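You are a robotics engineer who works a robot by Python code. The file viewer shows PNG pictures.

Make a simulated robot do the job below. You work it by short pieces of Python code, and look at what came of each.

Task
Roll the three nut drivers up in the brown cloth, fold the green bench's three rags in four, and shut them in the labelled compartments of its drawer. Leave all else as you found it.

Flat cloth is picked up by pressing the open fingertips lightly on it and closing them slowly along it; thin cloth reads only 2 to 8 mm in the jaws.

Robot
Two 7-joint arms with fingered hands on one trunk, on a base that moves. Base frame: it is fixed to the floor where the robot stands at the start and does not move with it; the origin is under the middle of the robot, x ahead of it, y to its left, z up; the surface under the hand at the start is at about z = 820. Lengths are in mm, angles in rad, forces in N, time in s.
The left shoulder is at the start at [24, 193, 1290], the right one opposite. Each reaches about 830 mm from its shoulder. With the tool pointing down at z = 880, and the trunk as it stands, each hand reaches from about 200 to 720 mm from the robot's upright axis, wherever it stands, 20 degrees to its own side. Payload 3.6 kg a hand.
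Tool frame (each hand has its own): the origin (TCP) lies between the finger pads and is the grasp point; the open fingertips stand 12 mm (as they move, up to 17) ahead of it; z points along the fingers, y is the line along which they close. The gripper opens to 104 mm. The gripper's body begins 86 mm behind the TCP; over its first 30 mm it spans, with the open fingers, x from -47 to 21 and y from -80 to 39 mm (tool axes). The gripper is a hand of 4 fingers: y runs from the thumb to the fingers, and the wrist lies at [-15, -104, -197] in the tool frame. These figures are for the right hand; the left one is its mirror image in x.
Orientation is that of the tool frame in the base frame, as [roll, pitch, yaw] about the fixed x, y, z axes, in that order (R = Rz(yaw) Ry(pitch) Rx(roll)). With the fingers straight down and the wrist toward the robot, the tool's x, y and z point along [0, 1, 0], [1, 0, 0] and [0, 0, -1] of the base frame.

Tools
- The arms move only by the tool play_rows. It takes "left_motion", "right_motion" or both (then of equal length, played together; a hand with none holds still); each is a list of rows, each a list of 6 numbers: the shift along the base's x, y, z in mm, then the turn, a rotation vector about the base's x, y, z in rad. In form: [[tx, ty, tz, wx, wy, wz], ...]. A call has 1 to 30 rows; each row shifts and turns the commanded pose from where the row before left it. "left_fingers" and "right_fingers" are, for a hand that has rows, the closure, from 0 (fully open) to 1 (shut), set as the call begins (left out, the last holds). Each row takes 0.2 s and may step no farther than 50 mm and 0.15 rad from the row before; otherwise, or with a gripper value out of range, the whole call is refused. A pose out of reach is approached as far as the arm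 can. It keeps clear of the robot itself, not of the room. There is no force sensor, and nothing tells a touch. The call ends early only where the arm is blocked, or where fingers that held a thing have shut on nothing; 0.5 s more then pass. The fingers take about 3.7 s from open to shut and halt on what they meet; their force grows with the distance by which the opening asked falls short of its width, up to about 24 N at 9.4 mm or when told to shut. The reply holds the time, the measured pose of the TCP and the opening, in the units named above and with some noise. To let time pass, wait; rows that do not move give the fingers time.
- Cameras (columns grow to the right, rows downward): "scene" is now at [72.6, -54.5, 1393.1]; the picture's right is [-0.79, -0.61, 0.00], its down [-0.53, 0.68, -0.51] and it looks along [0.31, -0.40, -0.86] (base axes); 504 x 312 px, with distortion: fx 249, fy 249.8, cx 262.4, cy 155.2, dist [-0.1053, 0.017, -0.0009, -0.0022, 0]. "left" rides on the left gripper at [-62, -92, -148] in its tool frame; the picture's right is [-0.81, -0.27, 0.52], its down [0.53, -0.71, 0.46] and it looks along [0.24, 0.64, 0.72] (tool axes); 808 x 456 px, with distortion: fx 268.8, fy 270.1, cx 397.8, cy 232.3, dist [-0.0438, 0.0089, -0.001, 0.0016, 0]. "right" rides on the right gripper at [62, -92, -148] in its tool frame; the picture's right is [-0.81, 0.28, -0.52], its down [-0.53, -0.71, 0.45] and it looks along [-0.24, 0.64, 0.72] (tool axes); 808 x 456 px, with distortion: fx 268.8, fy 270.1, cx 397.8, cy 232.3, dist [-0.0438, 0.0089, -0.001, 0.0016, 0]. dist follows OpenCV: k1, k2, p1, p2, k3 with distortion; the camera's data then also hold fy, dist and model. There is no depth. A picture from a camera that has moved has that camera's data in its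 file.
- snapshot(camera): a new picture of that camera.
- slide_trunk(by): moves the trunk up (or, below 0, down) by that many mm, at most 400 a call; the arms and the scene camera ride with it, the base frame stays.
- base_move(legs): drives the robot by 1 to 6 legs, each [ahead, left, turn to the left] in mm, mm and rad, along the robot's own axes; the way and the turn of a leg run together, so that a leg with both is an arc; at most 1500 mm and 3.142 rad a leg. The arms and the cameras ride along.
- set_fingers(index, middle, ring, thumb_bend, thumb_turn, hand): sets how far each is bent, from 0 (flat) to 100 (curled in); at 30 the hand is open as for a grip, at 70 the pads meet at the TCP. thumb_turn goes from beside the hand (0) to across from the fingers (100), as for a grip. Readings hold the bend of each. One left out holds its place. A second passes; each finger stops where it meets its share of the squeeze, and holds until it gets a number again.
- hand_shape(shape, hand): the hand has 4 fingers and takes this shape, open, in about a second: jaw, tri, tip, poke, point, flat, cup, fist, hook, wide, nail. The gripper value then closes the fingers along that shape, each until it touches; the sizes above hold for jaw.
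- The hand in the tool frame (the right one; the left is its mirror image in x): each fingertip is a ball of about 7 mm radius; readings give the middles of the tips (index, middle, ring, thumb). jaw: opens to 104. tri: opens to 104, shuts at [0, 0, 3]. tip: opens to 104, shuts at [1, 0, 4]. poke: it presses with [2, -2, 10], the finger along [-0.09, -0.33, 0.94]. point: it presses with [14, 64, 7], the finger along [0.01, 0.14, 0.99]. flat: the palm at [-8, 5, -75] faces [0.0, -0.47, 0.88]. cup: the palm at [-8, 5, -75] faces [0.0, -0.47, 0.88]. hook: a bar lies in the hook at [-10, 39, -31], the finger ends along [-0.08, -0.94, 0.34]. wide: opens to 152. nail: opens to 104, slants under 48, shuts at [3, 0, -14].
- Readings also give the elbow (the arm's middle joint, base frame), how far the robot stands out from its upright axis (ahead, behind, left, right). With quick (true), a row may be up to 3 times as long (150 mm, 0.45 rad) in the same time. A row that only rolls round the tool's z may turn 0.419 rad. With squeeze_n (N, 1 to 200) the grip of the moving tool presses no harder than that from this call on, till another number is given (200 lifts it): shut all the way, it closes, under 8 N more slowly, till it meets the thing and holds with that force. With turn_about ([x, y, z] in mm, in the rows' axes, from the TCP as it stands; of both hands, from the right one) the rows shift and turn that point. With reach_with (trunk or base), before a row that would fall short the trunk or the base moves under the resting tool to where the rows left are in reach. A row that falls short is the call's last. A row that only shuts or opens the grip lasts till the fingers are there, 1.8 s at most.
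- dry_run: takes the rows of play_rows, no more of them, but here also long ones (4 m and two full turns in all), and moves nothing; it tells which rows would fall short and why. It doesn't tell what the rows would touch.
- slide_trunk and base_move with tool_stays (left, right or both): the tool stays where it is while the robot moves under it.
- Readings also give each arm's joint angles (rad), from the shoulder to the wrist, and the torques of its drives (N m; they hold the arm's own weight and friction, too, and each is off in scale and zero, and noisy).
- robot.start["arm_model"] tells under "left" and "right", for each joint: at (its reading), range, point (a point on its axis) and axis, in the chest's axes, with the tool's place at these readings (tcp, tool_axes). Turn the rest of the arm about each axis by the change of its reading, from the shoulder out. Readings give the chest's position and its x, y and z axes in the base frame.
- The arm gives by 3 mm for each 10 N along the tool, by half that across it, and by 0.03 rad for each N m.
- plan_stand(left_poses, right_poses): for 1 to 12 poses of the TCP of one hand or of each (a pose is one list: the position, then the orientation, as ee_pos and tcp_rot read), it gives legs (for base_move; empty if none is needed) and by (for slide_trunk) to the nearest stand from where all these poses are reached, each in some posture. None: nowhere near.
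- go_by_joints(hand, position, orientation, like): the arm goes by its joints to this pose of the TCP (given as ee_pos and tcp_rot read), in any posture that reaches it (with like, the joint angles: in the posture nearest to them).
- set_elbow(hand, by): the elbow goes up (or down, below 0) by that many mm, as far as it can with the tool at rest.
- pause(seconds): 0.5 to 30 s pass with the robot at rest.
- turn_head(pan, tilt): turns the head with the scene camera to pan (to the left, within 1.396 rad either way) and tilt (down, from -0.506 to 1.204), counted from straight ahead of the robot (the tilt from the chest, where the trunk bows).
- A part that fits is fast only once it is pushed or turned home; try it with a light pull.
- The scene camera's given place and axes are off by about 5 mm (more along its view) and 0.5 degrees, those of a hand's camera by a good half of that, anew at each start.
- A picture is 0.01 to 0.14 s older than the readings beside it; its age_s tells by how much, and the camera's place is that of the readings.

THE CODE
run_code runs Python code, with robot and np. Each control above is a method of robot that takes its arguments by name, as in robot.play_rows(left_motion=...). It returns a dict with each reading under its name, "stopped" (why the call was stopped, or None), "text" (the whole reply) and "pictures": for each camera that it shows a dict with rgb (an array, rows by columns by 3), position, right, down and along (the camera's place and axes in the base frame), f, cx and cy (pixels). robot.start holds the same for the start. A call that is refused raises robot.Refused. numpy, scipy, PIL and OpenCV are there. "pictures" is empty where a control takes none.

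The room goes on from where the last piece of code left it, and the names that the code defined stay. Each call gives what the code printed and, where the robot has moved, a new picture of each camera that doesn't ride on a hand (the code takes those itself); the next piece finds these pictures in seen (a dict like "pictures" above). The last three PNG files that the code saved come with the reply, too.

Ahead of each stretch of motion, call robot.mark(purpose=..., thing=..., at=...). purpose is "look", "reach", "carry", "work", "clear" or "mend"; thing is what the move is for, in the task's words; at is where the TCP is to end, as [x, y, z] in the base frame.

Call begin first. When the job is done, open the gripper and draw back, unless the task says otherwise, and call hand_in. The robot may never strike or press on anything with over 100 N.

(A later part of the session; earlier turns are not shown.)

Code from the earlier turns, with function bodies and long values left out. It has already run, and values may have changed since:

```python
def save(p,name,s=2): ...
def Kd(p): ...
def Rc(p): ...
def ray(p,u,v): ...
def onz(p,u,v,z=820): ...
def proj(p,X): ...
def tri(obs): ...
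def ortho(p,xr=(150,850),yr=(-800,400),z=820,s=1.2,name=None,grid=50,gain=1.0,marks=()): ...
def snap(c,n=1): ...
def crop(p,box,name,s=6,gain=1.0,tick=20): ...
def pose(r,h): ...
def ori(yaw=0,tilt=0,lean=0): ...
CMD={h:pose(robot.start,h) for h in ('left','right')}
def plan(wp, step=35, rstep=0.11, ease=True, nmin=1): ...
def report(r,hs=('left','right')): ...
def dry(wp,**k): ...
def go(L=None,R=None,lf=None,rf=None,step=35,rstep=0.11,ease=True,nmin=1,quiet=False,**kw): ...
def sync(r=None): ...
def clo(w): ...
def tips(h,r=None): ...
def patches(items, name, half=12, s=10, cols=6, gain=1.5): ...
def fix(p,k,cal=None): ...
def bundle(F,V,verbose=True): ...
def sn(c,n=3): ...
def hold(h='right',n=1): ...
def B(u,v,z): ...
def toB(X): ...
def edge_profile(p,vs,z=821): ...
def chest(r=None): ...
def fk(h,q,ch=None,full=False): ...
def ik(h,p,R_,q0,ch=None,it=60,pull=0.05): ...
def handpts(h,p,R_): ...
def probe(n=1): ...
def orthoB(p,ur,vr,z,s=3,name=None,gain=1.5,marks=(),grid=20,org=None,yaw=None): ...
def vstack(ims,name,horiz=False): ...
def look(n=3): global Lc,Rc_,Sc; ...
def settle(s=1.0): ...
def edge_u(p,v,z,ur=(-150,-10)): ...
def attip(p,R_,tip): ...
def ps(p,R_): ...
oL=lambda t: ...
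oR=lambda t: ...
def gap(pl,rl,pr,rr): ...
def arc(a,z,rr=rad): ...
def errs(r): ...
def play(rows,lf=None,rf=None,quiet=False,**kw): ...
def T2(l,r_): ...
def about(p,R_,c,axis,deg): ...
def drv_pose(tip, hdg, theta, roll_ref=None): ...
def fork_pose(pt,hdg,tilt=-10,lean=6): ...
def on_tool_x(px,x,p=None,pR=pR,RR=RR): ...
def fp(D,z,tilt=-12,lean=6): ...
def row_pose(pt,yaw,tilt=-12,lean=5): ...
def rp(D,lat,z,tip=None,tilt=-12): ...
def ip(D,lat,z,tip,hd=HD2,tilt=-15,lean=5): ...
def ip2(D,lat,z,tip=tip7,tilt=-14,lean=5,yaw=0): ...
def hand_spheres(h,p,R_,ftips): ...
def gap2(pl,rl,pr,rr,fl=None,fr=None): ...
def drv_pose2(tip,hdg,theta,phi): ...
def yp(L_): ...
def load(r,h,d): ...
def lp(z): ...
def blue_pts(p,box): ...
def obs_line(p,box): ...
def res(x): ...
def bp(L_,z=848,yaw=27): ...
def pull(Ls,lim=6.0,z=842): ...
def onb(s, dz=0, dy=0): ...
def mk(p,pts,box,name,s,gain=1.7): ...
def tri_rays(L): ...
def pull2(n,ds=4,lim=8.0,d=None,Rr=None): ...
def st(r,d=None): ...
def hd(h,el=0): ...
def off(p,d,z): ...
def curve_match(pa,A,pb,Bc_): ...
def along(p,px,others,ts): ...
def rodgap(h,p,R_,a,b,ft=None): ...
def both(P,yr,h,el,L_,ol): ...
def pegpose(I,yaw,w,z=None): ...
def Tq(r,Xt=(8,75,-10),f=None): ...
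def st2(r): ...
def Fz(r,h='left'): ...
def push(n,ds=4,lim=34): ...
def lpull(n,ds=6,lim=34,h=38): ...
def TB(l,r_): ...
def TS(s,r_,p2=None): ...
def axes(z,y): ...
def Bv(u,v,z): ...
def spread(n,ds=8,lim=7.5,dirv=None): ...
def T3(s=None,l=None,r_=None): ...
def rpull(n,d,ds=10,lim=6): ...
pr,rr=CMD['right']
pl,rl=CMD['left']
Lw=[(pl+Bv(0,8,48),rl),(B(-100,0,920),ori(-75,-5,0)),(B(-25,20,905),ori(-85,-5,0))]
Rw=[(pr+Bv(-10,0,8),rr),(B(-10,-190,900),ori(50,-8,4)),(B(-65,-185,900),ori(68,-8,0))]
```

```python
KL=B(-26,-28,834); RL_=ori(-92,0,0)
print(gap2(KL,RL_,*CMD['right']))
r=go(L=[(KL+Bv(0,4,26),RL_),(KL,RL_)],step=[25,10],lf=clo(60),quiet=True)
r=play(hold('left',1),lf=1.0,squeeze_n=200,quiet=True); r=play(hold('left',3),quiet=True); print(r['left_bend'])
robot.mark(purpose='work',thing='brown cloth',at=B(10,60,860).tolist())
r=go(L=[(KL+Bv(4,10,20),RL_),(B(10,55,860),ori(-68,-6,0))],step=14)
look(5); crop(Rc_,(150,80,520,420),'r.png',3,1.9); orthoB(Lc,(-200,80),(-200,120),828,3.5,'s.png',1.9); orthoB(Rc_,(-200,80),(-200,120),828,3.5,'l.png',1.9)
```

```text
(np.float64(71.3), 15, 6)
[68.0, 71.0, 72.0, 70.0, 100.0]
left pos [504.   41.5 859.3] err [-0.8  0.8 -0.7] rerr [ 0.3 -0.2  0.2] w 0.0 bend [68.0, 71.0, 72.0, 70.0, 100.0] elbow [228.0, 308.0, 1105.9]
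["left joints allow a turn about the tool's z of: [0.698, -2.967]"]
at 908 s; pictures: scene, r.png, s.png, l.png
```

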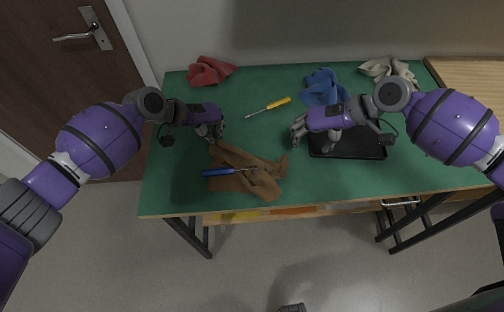

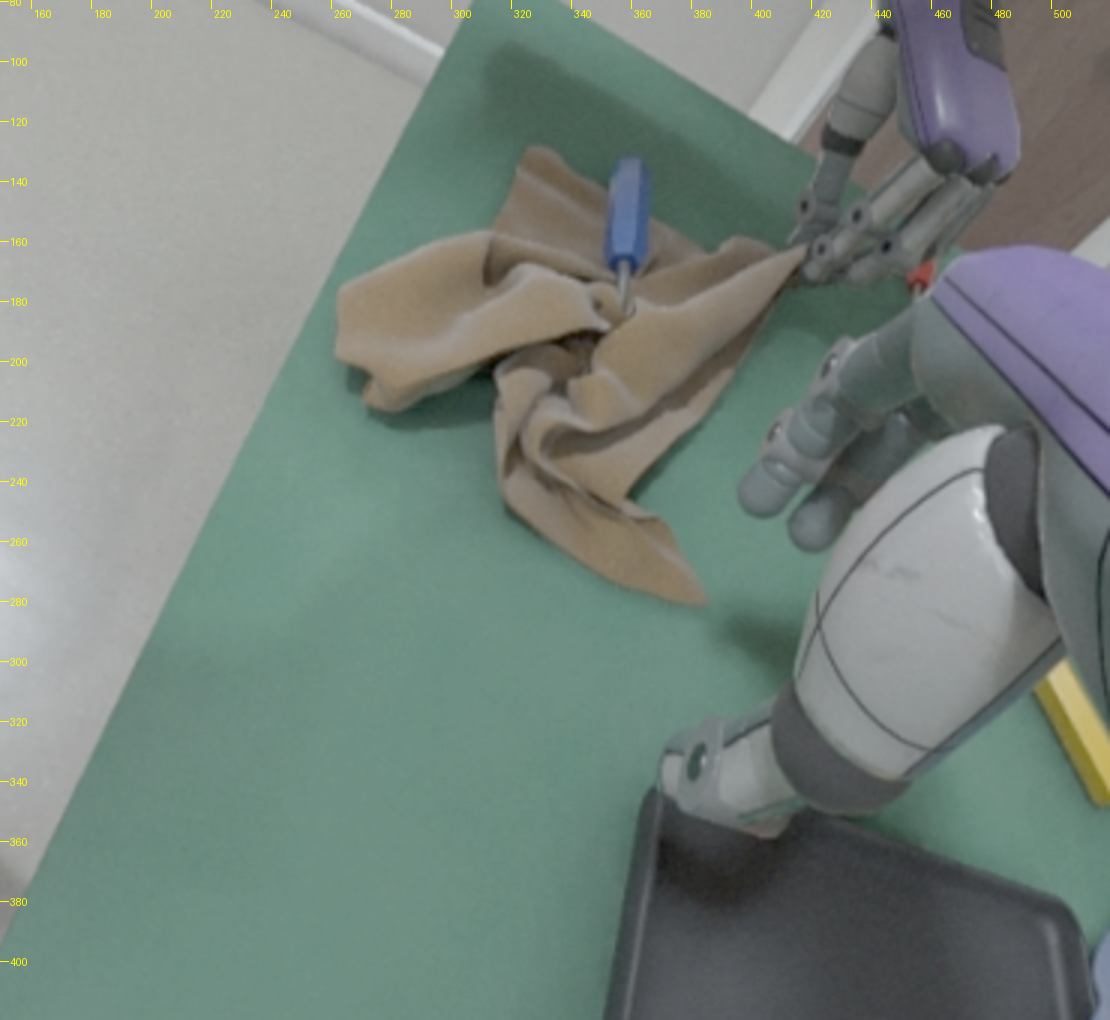

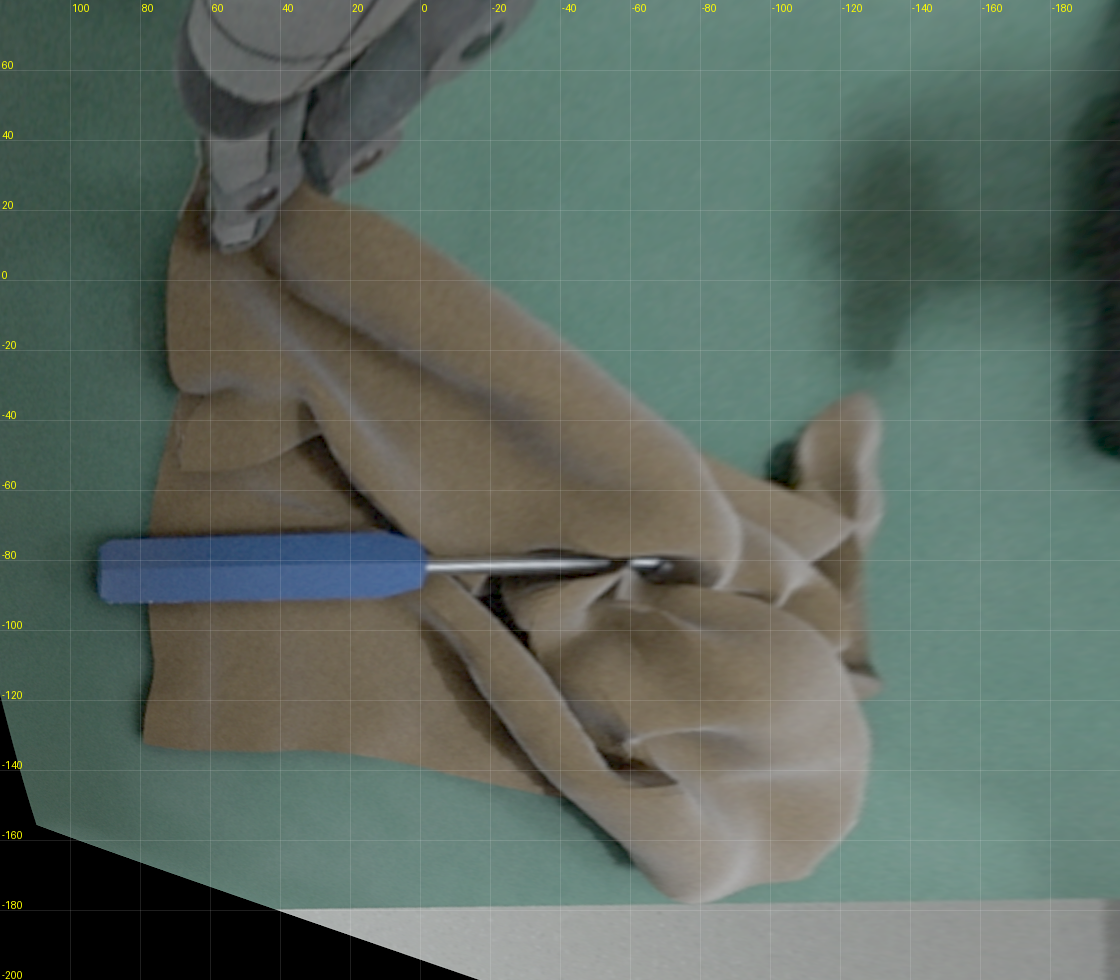

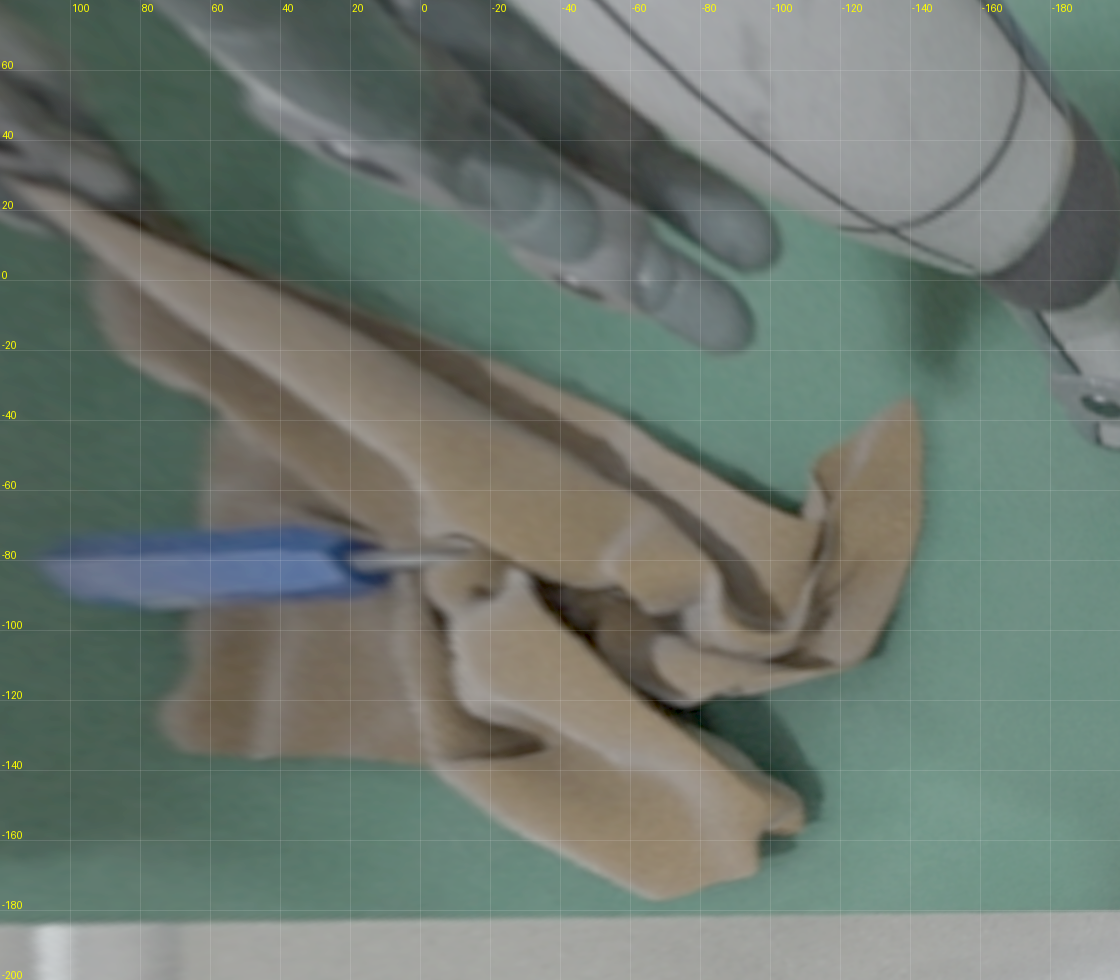

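```python
KR=B(-62,-124,834); RR_=ori(74,0,0)
print(gap2(*CMD['left'],KR,RR_))
robot.mark(purpose='reach',thing='far right corner of the brown cloth',at=KR.tolist())
r=go(R=[(KR+Bv(0,-8,26),ori(73,-3,0)),(KR,RR_)],step=[25,10],rf=clo(52),quiet=True)
r=play(hold('right',1),rf=1.0,squeeze_n=200,quiet=True); r=play(hold('right',2),quiet=True); print(r['right_bend'])
robot.mark(purpose='work',thing='brown cloth',at=B(10,-130,950).tolist())
Lw=[(B(10,62,890),ori(-62,-10,0)),(B(10,72,950),ori(-50,-20,0))]
Rw=[(B(-45,-126,875),ori(66,-6,0)),(B(10,-128,950),ori(42,-20,0))]
r=go(L=Lw,R=Rw,step=16,rstep=0.09)
look(4); crop(Rc_,(150,80,520,420),'r.png',3,1.9); crop(Lc,(340,60,720,420),'l.png',3,1.9); crop(Sc,(140,70,330,210),'s.png',6,1.8)
```

```text
(np.float64(109.8), 1, 12)
[71.0, 71.0, 72.0, 70.0, 100.0]
left pos [506.1  58.4 949.3] err [-0.9  0.9 -0.7] rerr [ 0.  -0.2  0. ] w 0.0 bend [68.0, 71.0, 72.0, 70.0, 100.0] elbow [184.0, 375.0, 1112.0]
right pos [ 482.1 -142.5  951.5] err [ 0.5 -1.7  1.5] rerr [ 0.1  0.1 -0.1] w 0.0 bend [70.0, 71.0, 71.0, 70.0, 100.0] elbow [117.0, -407.0, 1093.0]
["left joints allow a turn about the tool's z of: [2.793, -2.618]", "right joints allow a turn about the tool's z of: [2.618, -2.967]"]
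at 916 s; pictures: scene, r.png, l.png, s.png
```

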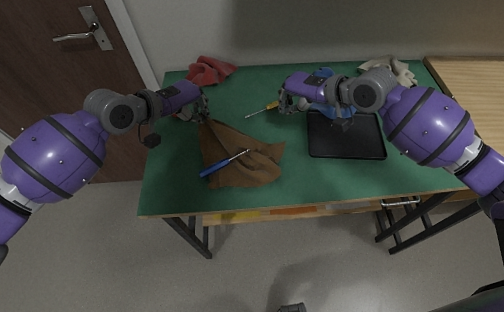

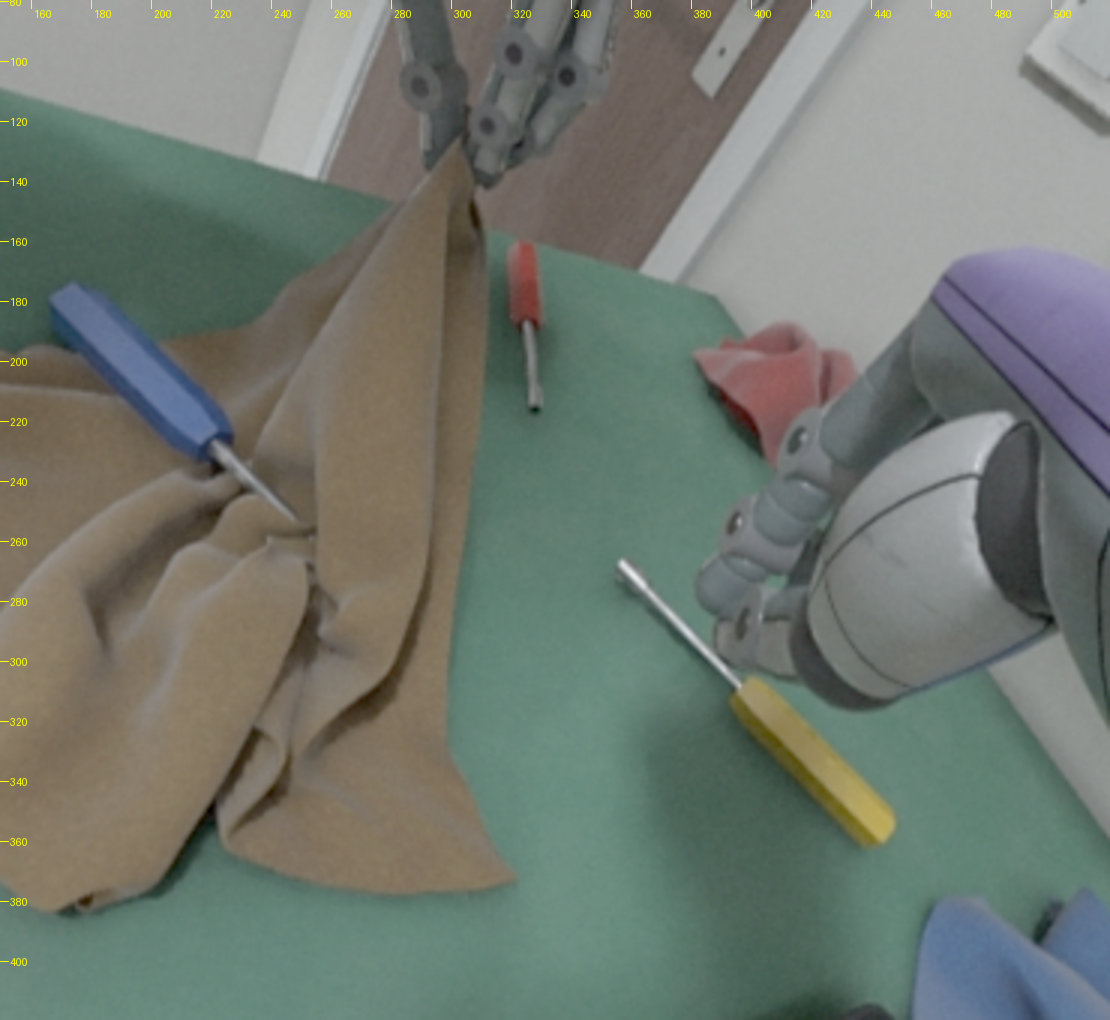

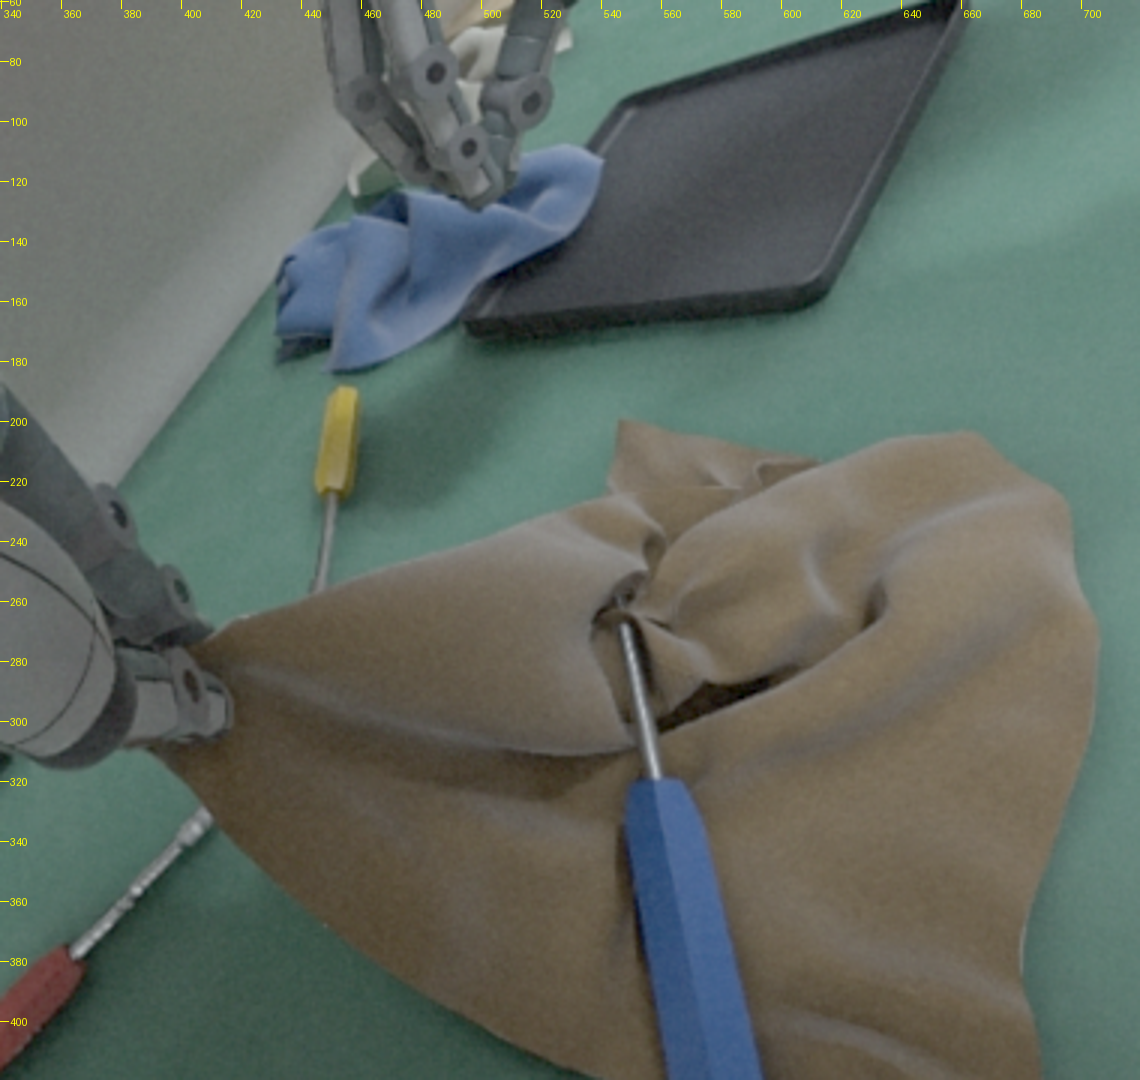

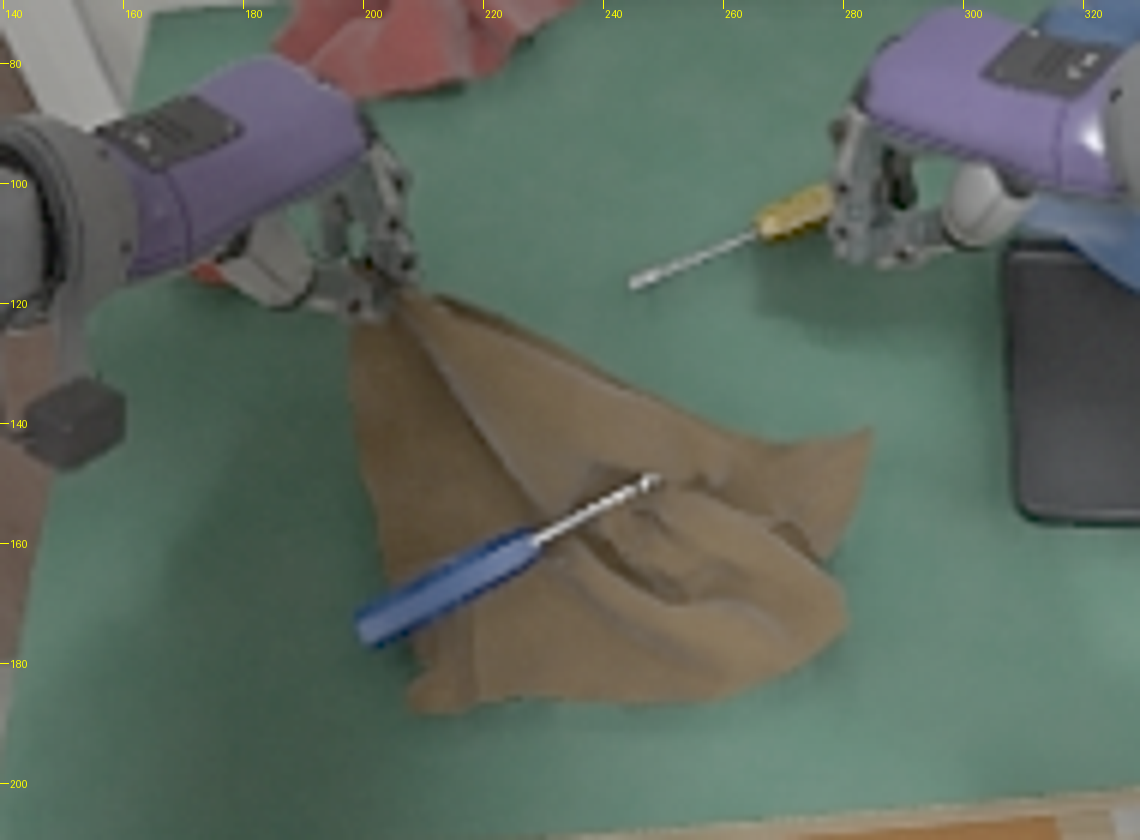

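```python
sync()
print(T3((285,141),(546,200),(321,372)), T3(None,(543,222),(299,330)), T3(None,(611,213),(225,362)))
orthoB(Rc_,(-180,80),(-200,120),824,3.5,'l.png',1.9)
```

```text
(array([   7., -138.,  827.]), array([0.7, 1.4, 0.8]), 244) (array([ -3., -97., 832.]), array([0.9, 0.9]), 207) (array([ -65., -109.,  830.]), array([1.8, 1.8]), 230)
at 916 s; pictures: l.png
```

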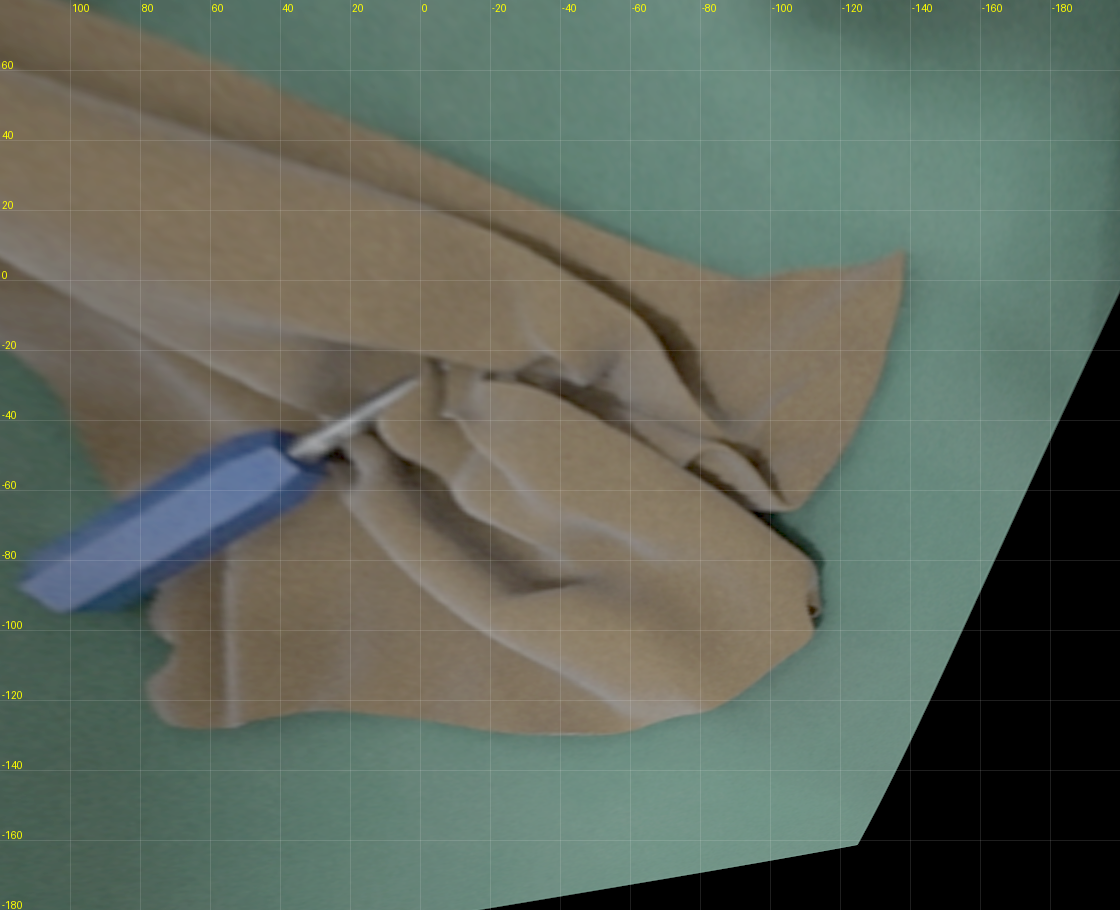

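```python
KR=B(-16,-112,833); RR_=ori(33,0,0)
print(gap2(*CMD['left'],KR,RR_))
robot.mark(purpose='reach',thing='far right corner of the brown cloth',at=KR.tolist())
r=go(R=[(KR+Bv(0,-3,40),ori(34,-3,0)),(KR+Bv(0,0,16),RR_),(KR,RR_)],step=[22,14,8],rf=clo(68),quiet=True); print(pose(r,'right')[0],r['right_gripper_width'])
r=play(hold('right',1),rf=1.0,squeeze_n=200,quiet=True); r=play(hold('right',4),quiet=True); print(r['right_bend'])
robot.mark(purpose='work',thing='brown cloth',at=B(0,-115,880).tolist())
r=go(R=[(B(-8,-112,850),RR_),(B(5,-115,885),ori(33,-8,0))],step=14)
look(3); crop(Rc_,(150,80,520,420),'r.png',3,1.9); crop(Lc,(340,60,720,420),'l.png',3,1.9)
```

```text
(np.float64(135.1), 1, 15)
[ 457.6 -122.3  832.8] 66.1
[70.0, 72.0, 72.0, 70.0, 100.0]
right pos [ 478.7 -128.1  885.2] err [ 0.5 -0.8  0.2] rerr [-0.4  0.2  0.2] w 0.0 bend [70.0, 72.0, 72.0, 70.0, 100.0] elbow [132.0, -364.0, 1063.0]
["right joints allow a turn about the tool's z of: [3.665, -2.967]"]
at 926 s; pictures: scene, r.png, l.png
```

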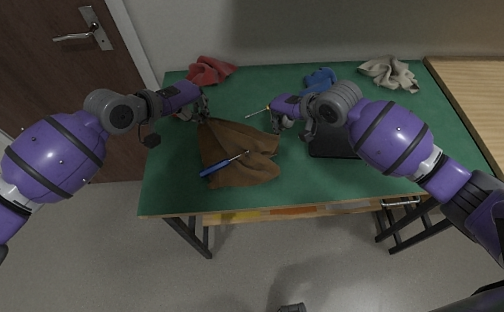

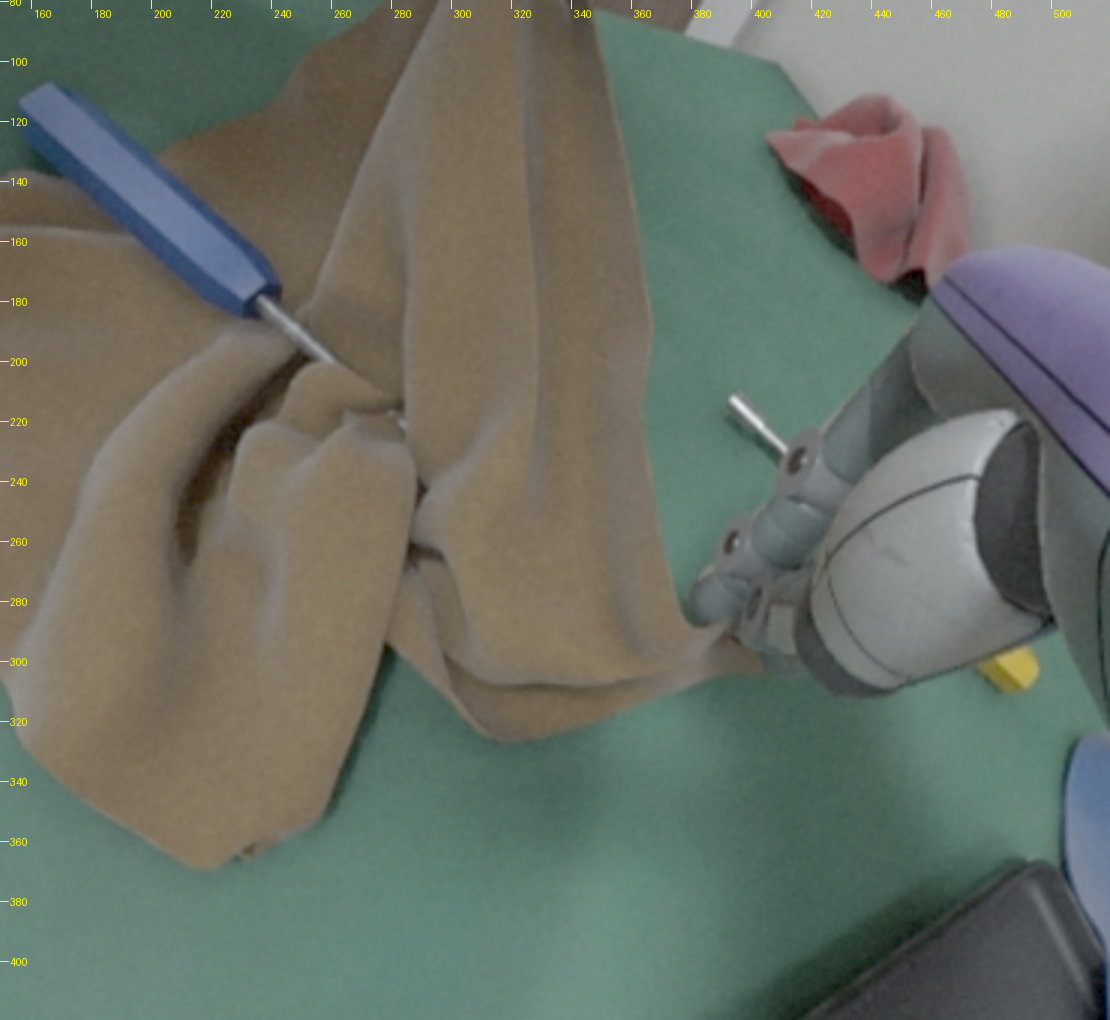

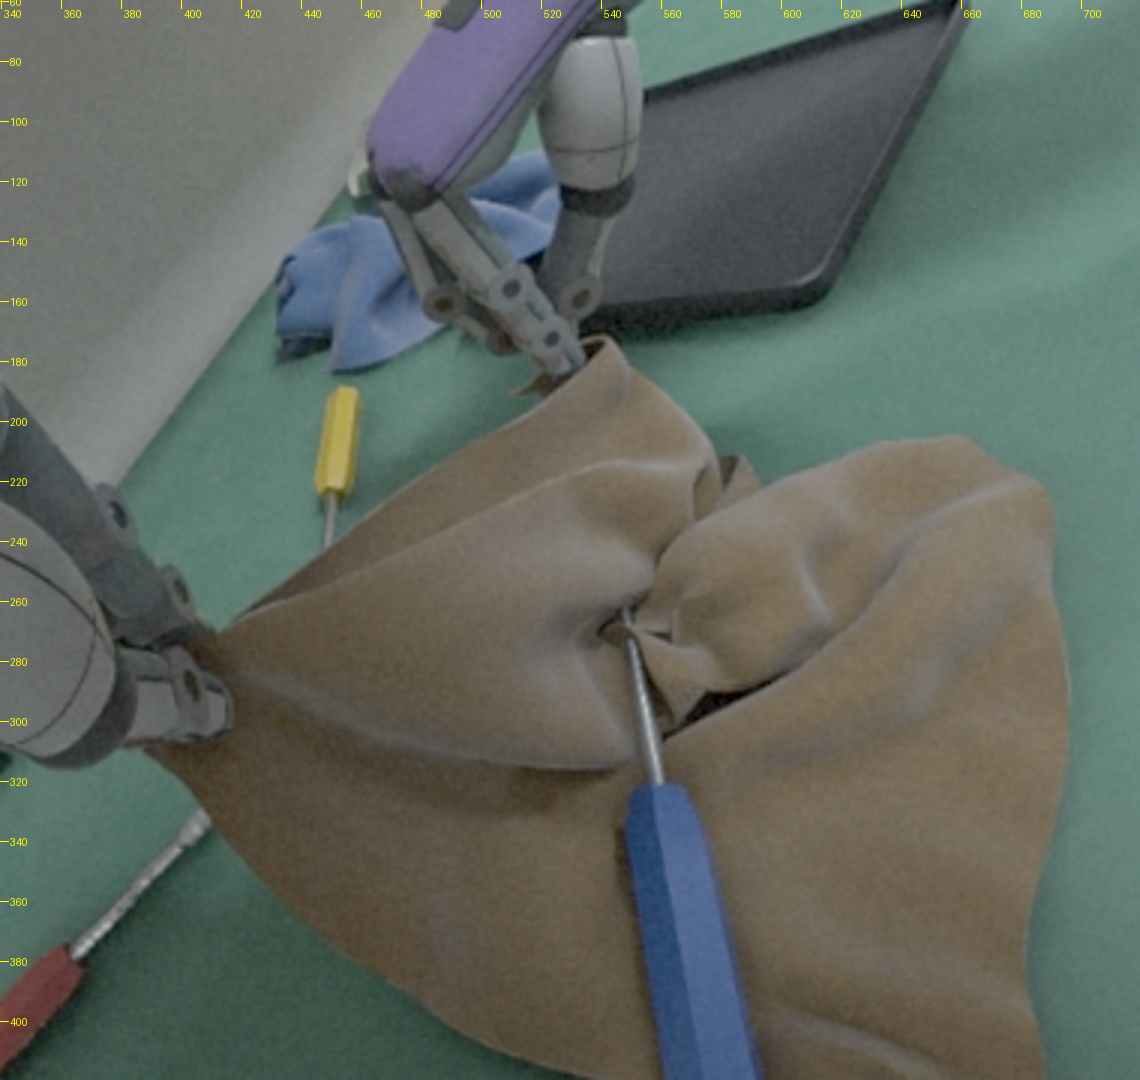

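```python
Lw=[(B(20,90,925),ori(-48,-18,0)),(B(50,100,875),ori(-45,-15,0)),(B(68,102,843),ori(-42,-12,0))]
Rw=[(B(20,-120,910),ori(33,-12,0)),(B(50,-122,875),ori(32,-12,0)),(B(68,-124,843),ori(30,-12,0))]
robot.mark(purpose='work',thing='brown cloth',at=Rw[-1][0].tolist())
r=go(L=Lw,R=Rw,step=12,rstep=0.08)
look(4); crop(Rc_,(0,40,480,420),'r.png',3,1.9); crop(Lc,(340,40,808,420),'l.png',3,1.9); orthoB(Sc,(-200,140),(-200,160),826,3,'s.png',1.8)
```

```text
left pos [568.6  80.5 842.9] err [ 0.3  0.6 -0.1] rerr [ 0.  -0.2  0. ] w 0.0 bend [68.0, 71.0, 72.0, 70.0, 100.0] elbow [219.0, 304.0, 1094.0]
right pos [ 540.6 -144.5  842.9] err [ 1.  -0.3 -0.1] rerr [-0.2  0.1  0.3] w 0.0 bend [70.0, 72.0, 71.0, 66.0, 100.0] elbow [159.0, -334.0, 1059.0]
["left joints allow a turn about the tool's z of: [0.0, 0.0]", "right joints allow a turn about the tool's z of: [2.618, -1.222]"]
at 929 s; pictures: scene, r.png, l.png, s.png
```

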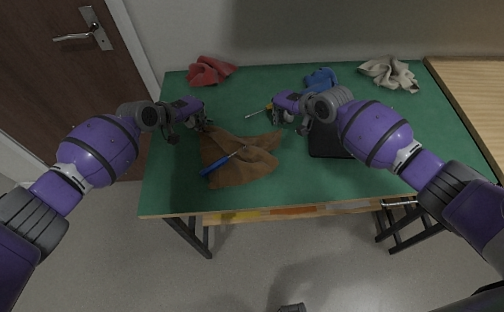

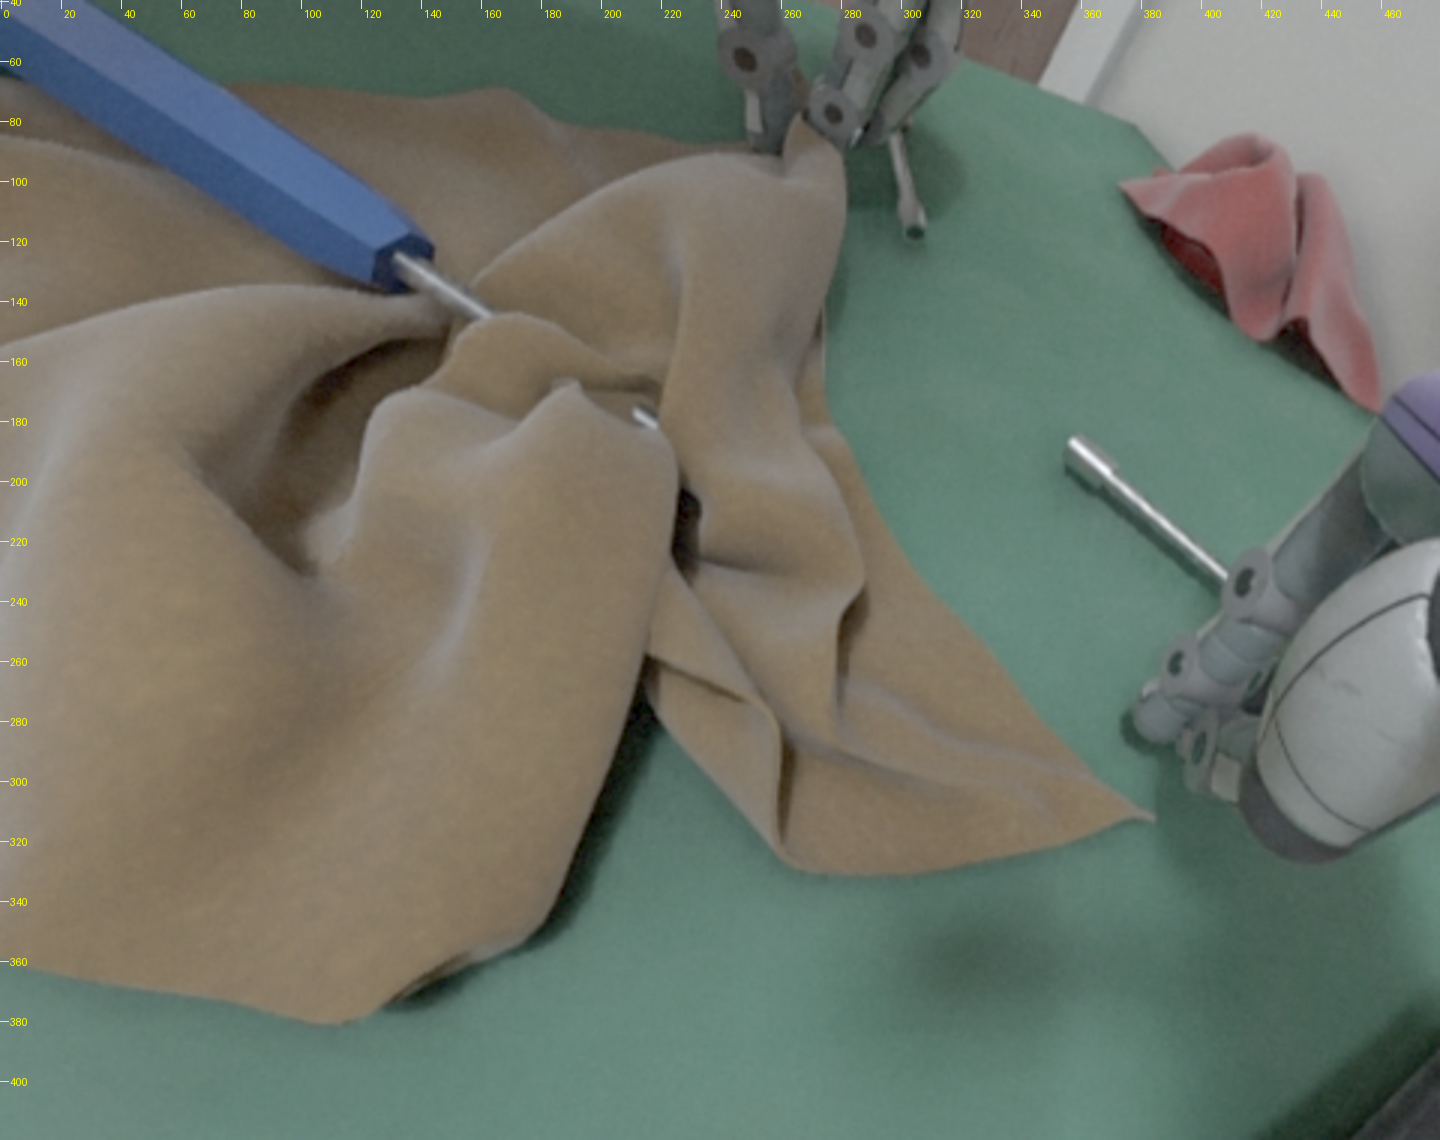

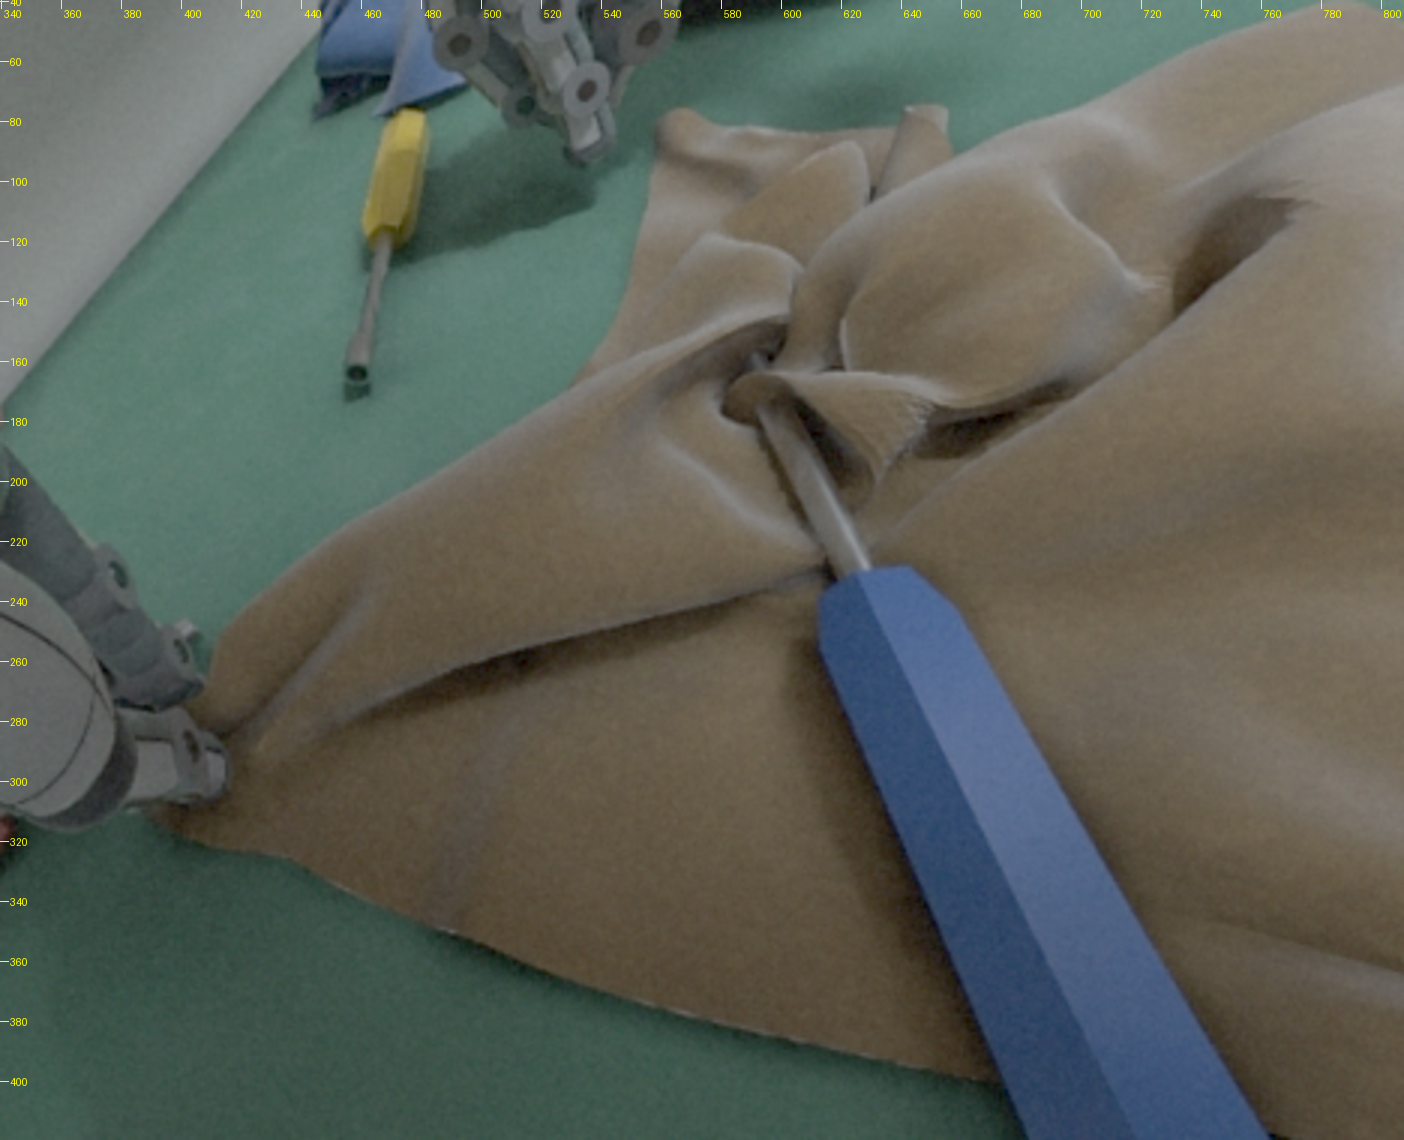

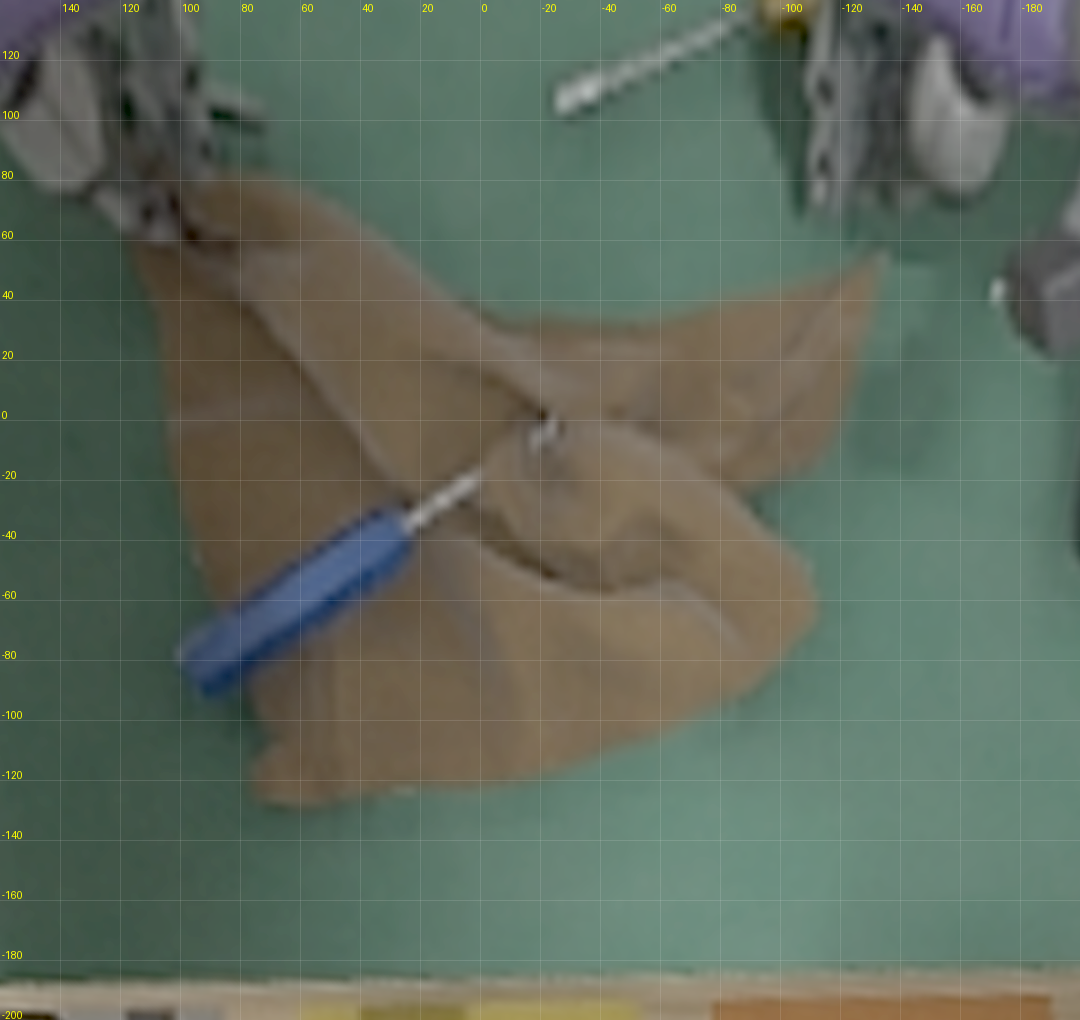

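```python
look(3)
save(Sc,'s.png',3); save(Lc,'l.png',2); save(Rc_,'r.png',2)
print(CMD)
```

```text
{'left': (array([568.30941217,  79.93283976, 843.        ]), Rotation.from_matrix(array([[ 6.69130606e-01,  7.26905328e-01,  1.54508497e-01],
                            [ 7.43144825e-01, -6.54508497e-01, -1.39120076e-01],
                            [-1.38777878e-17,  2.07911691e-01, -9.78147601e-01]]))), 'right': (array([ 539.59281063, -144.23530427,  843.        ]), Rotation.from_matrix(array([[-5.00000000e-01,  8.47100671e-01,  1.80056806e-01],
                            [ 8.66025404e-01,  4.89073800e-01,  1.03955845e-01],
                            [ 5.55111512e-17,  2.07911691e-01, -9.78147601e-01]])))}
at 929 s; pictures: s.png, l.png, r.png
```

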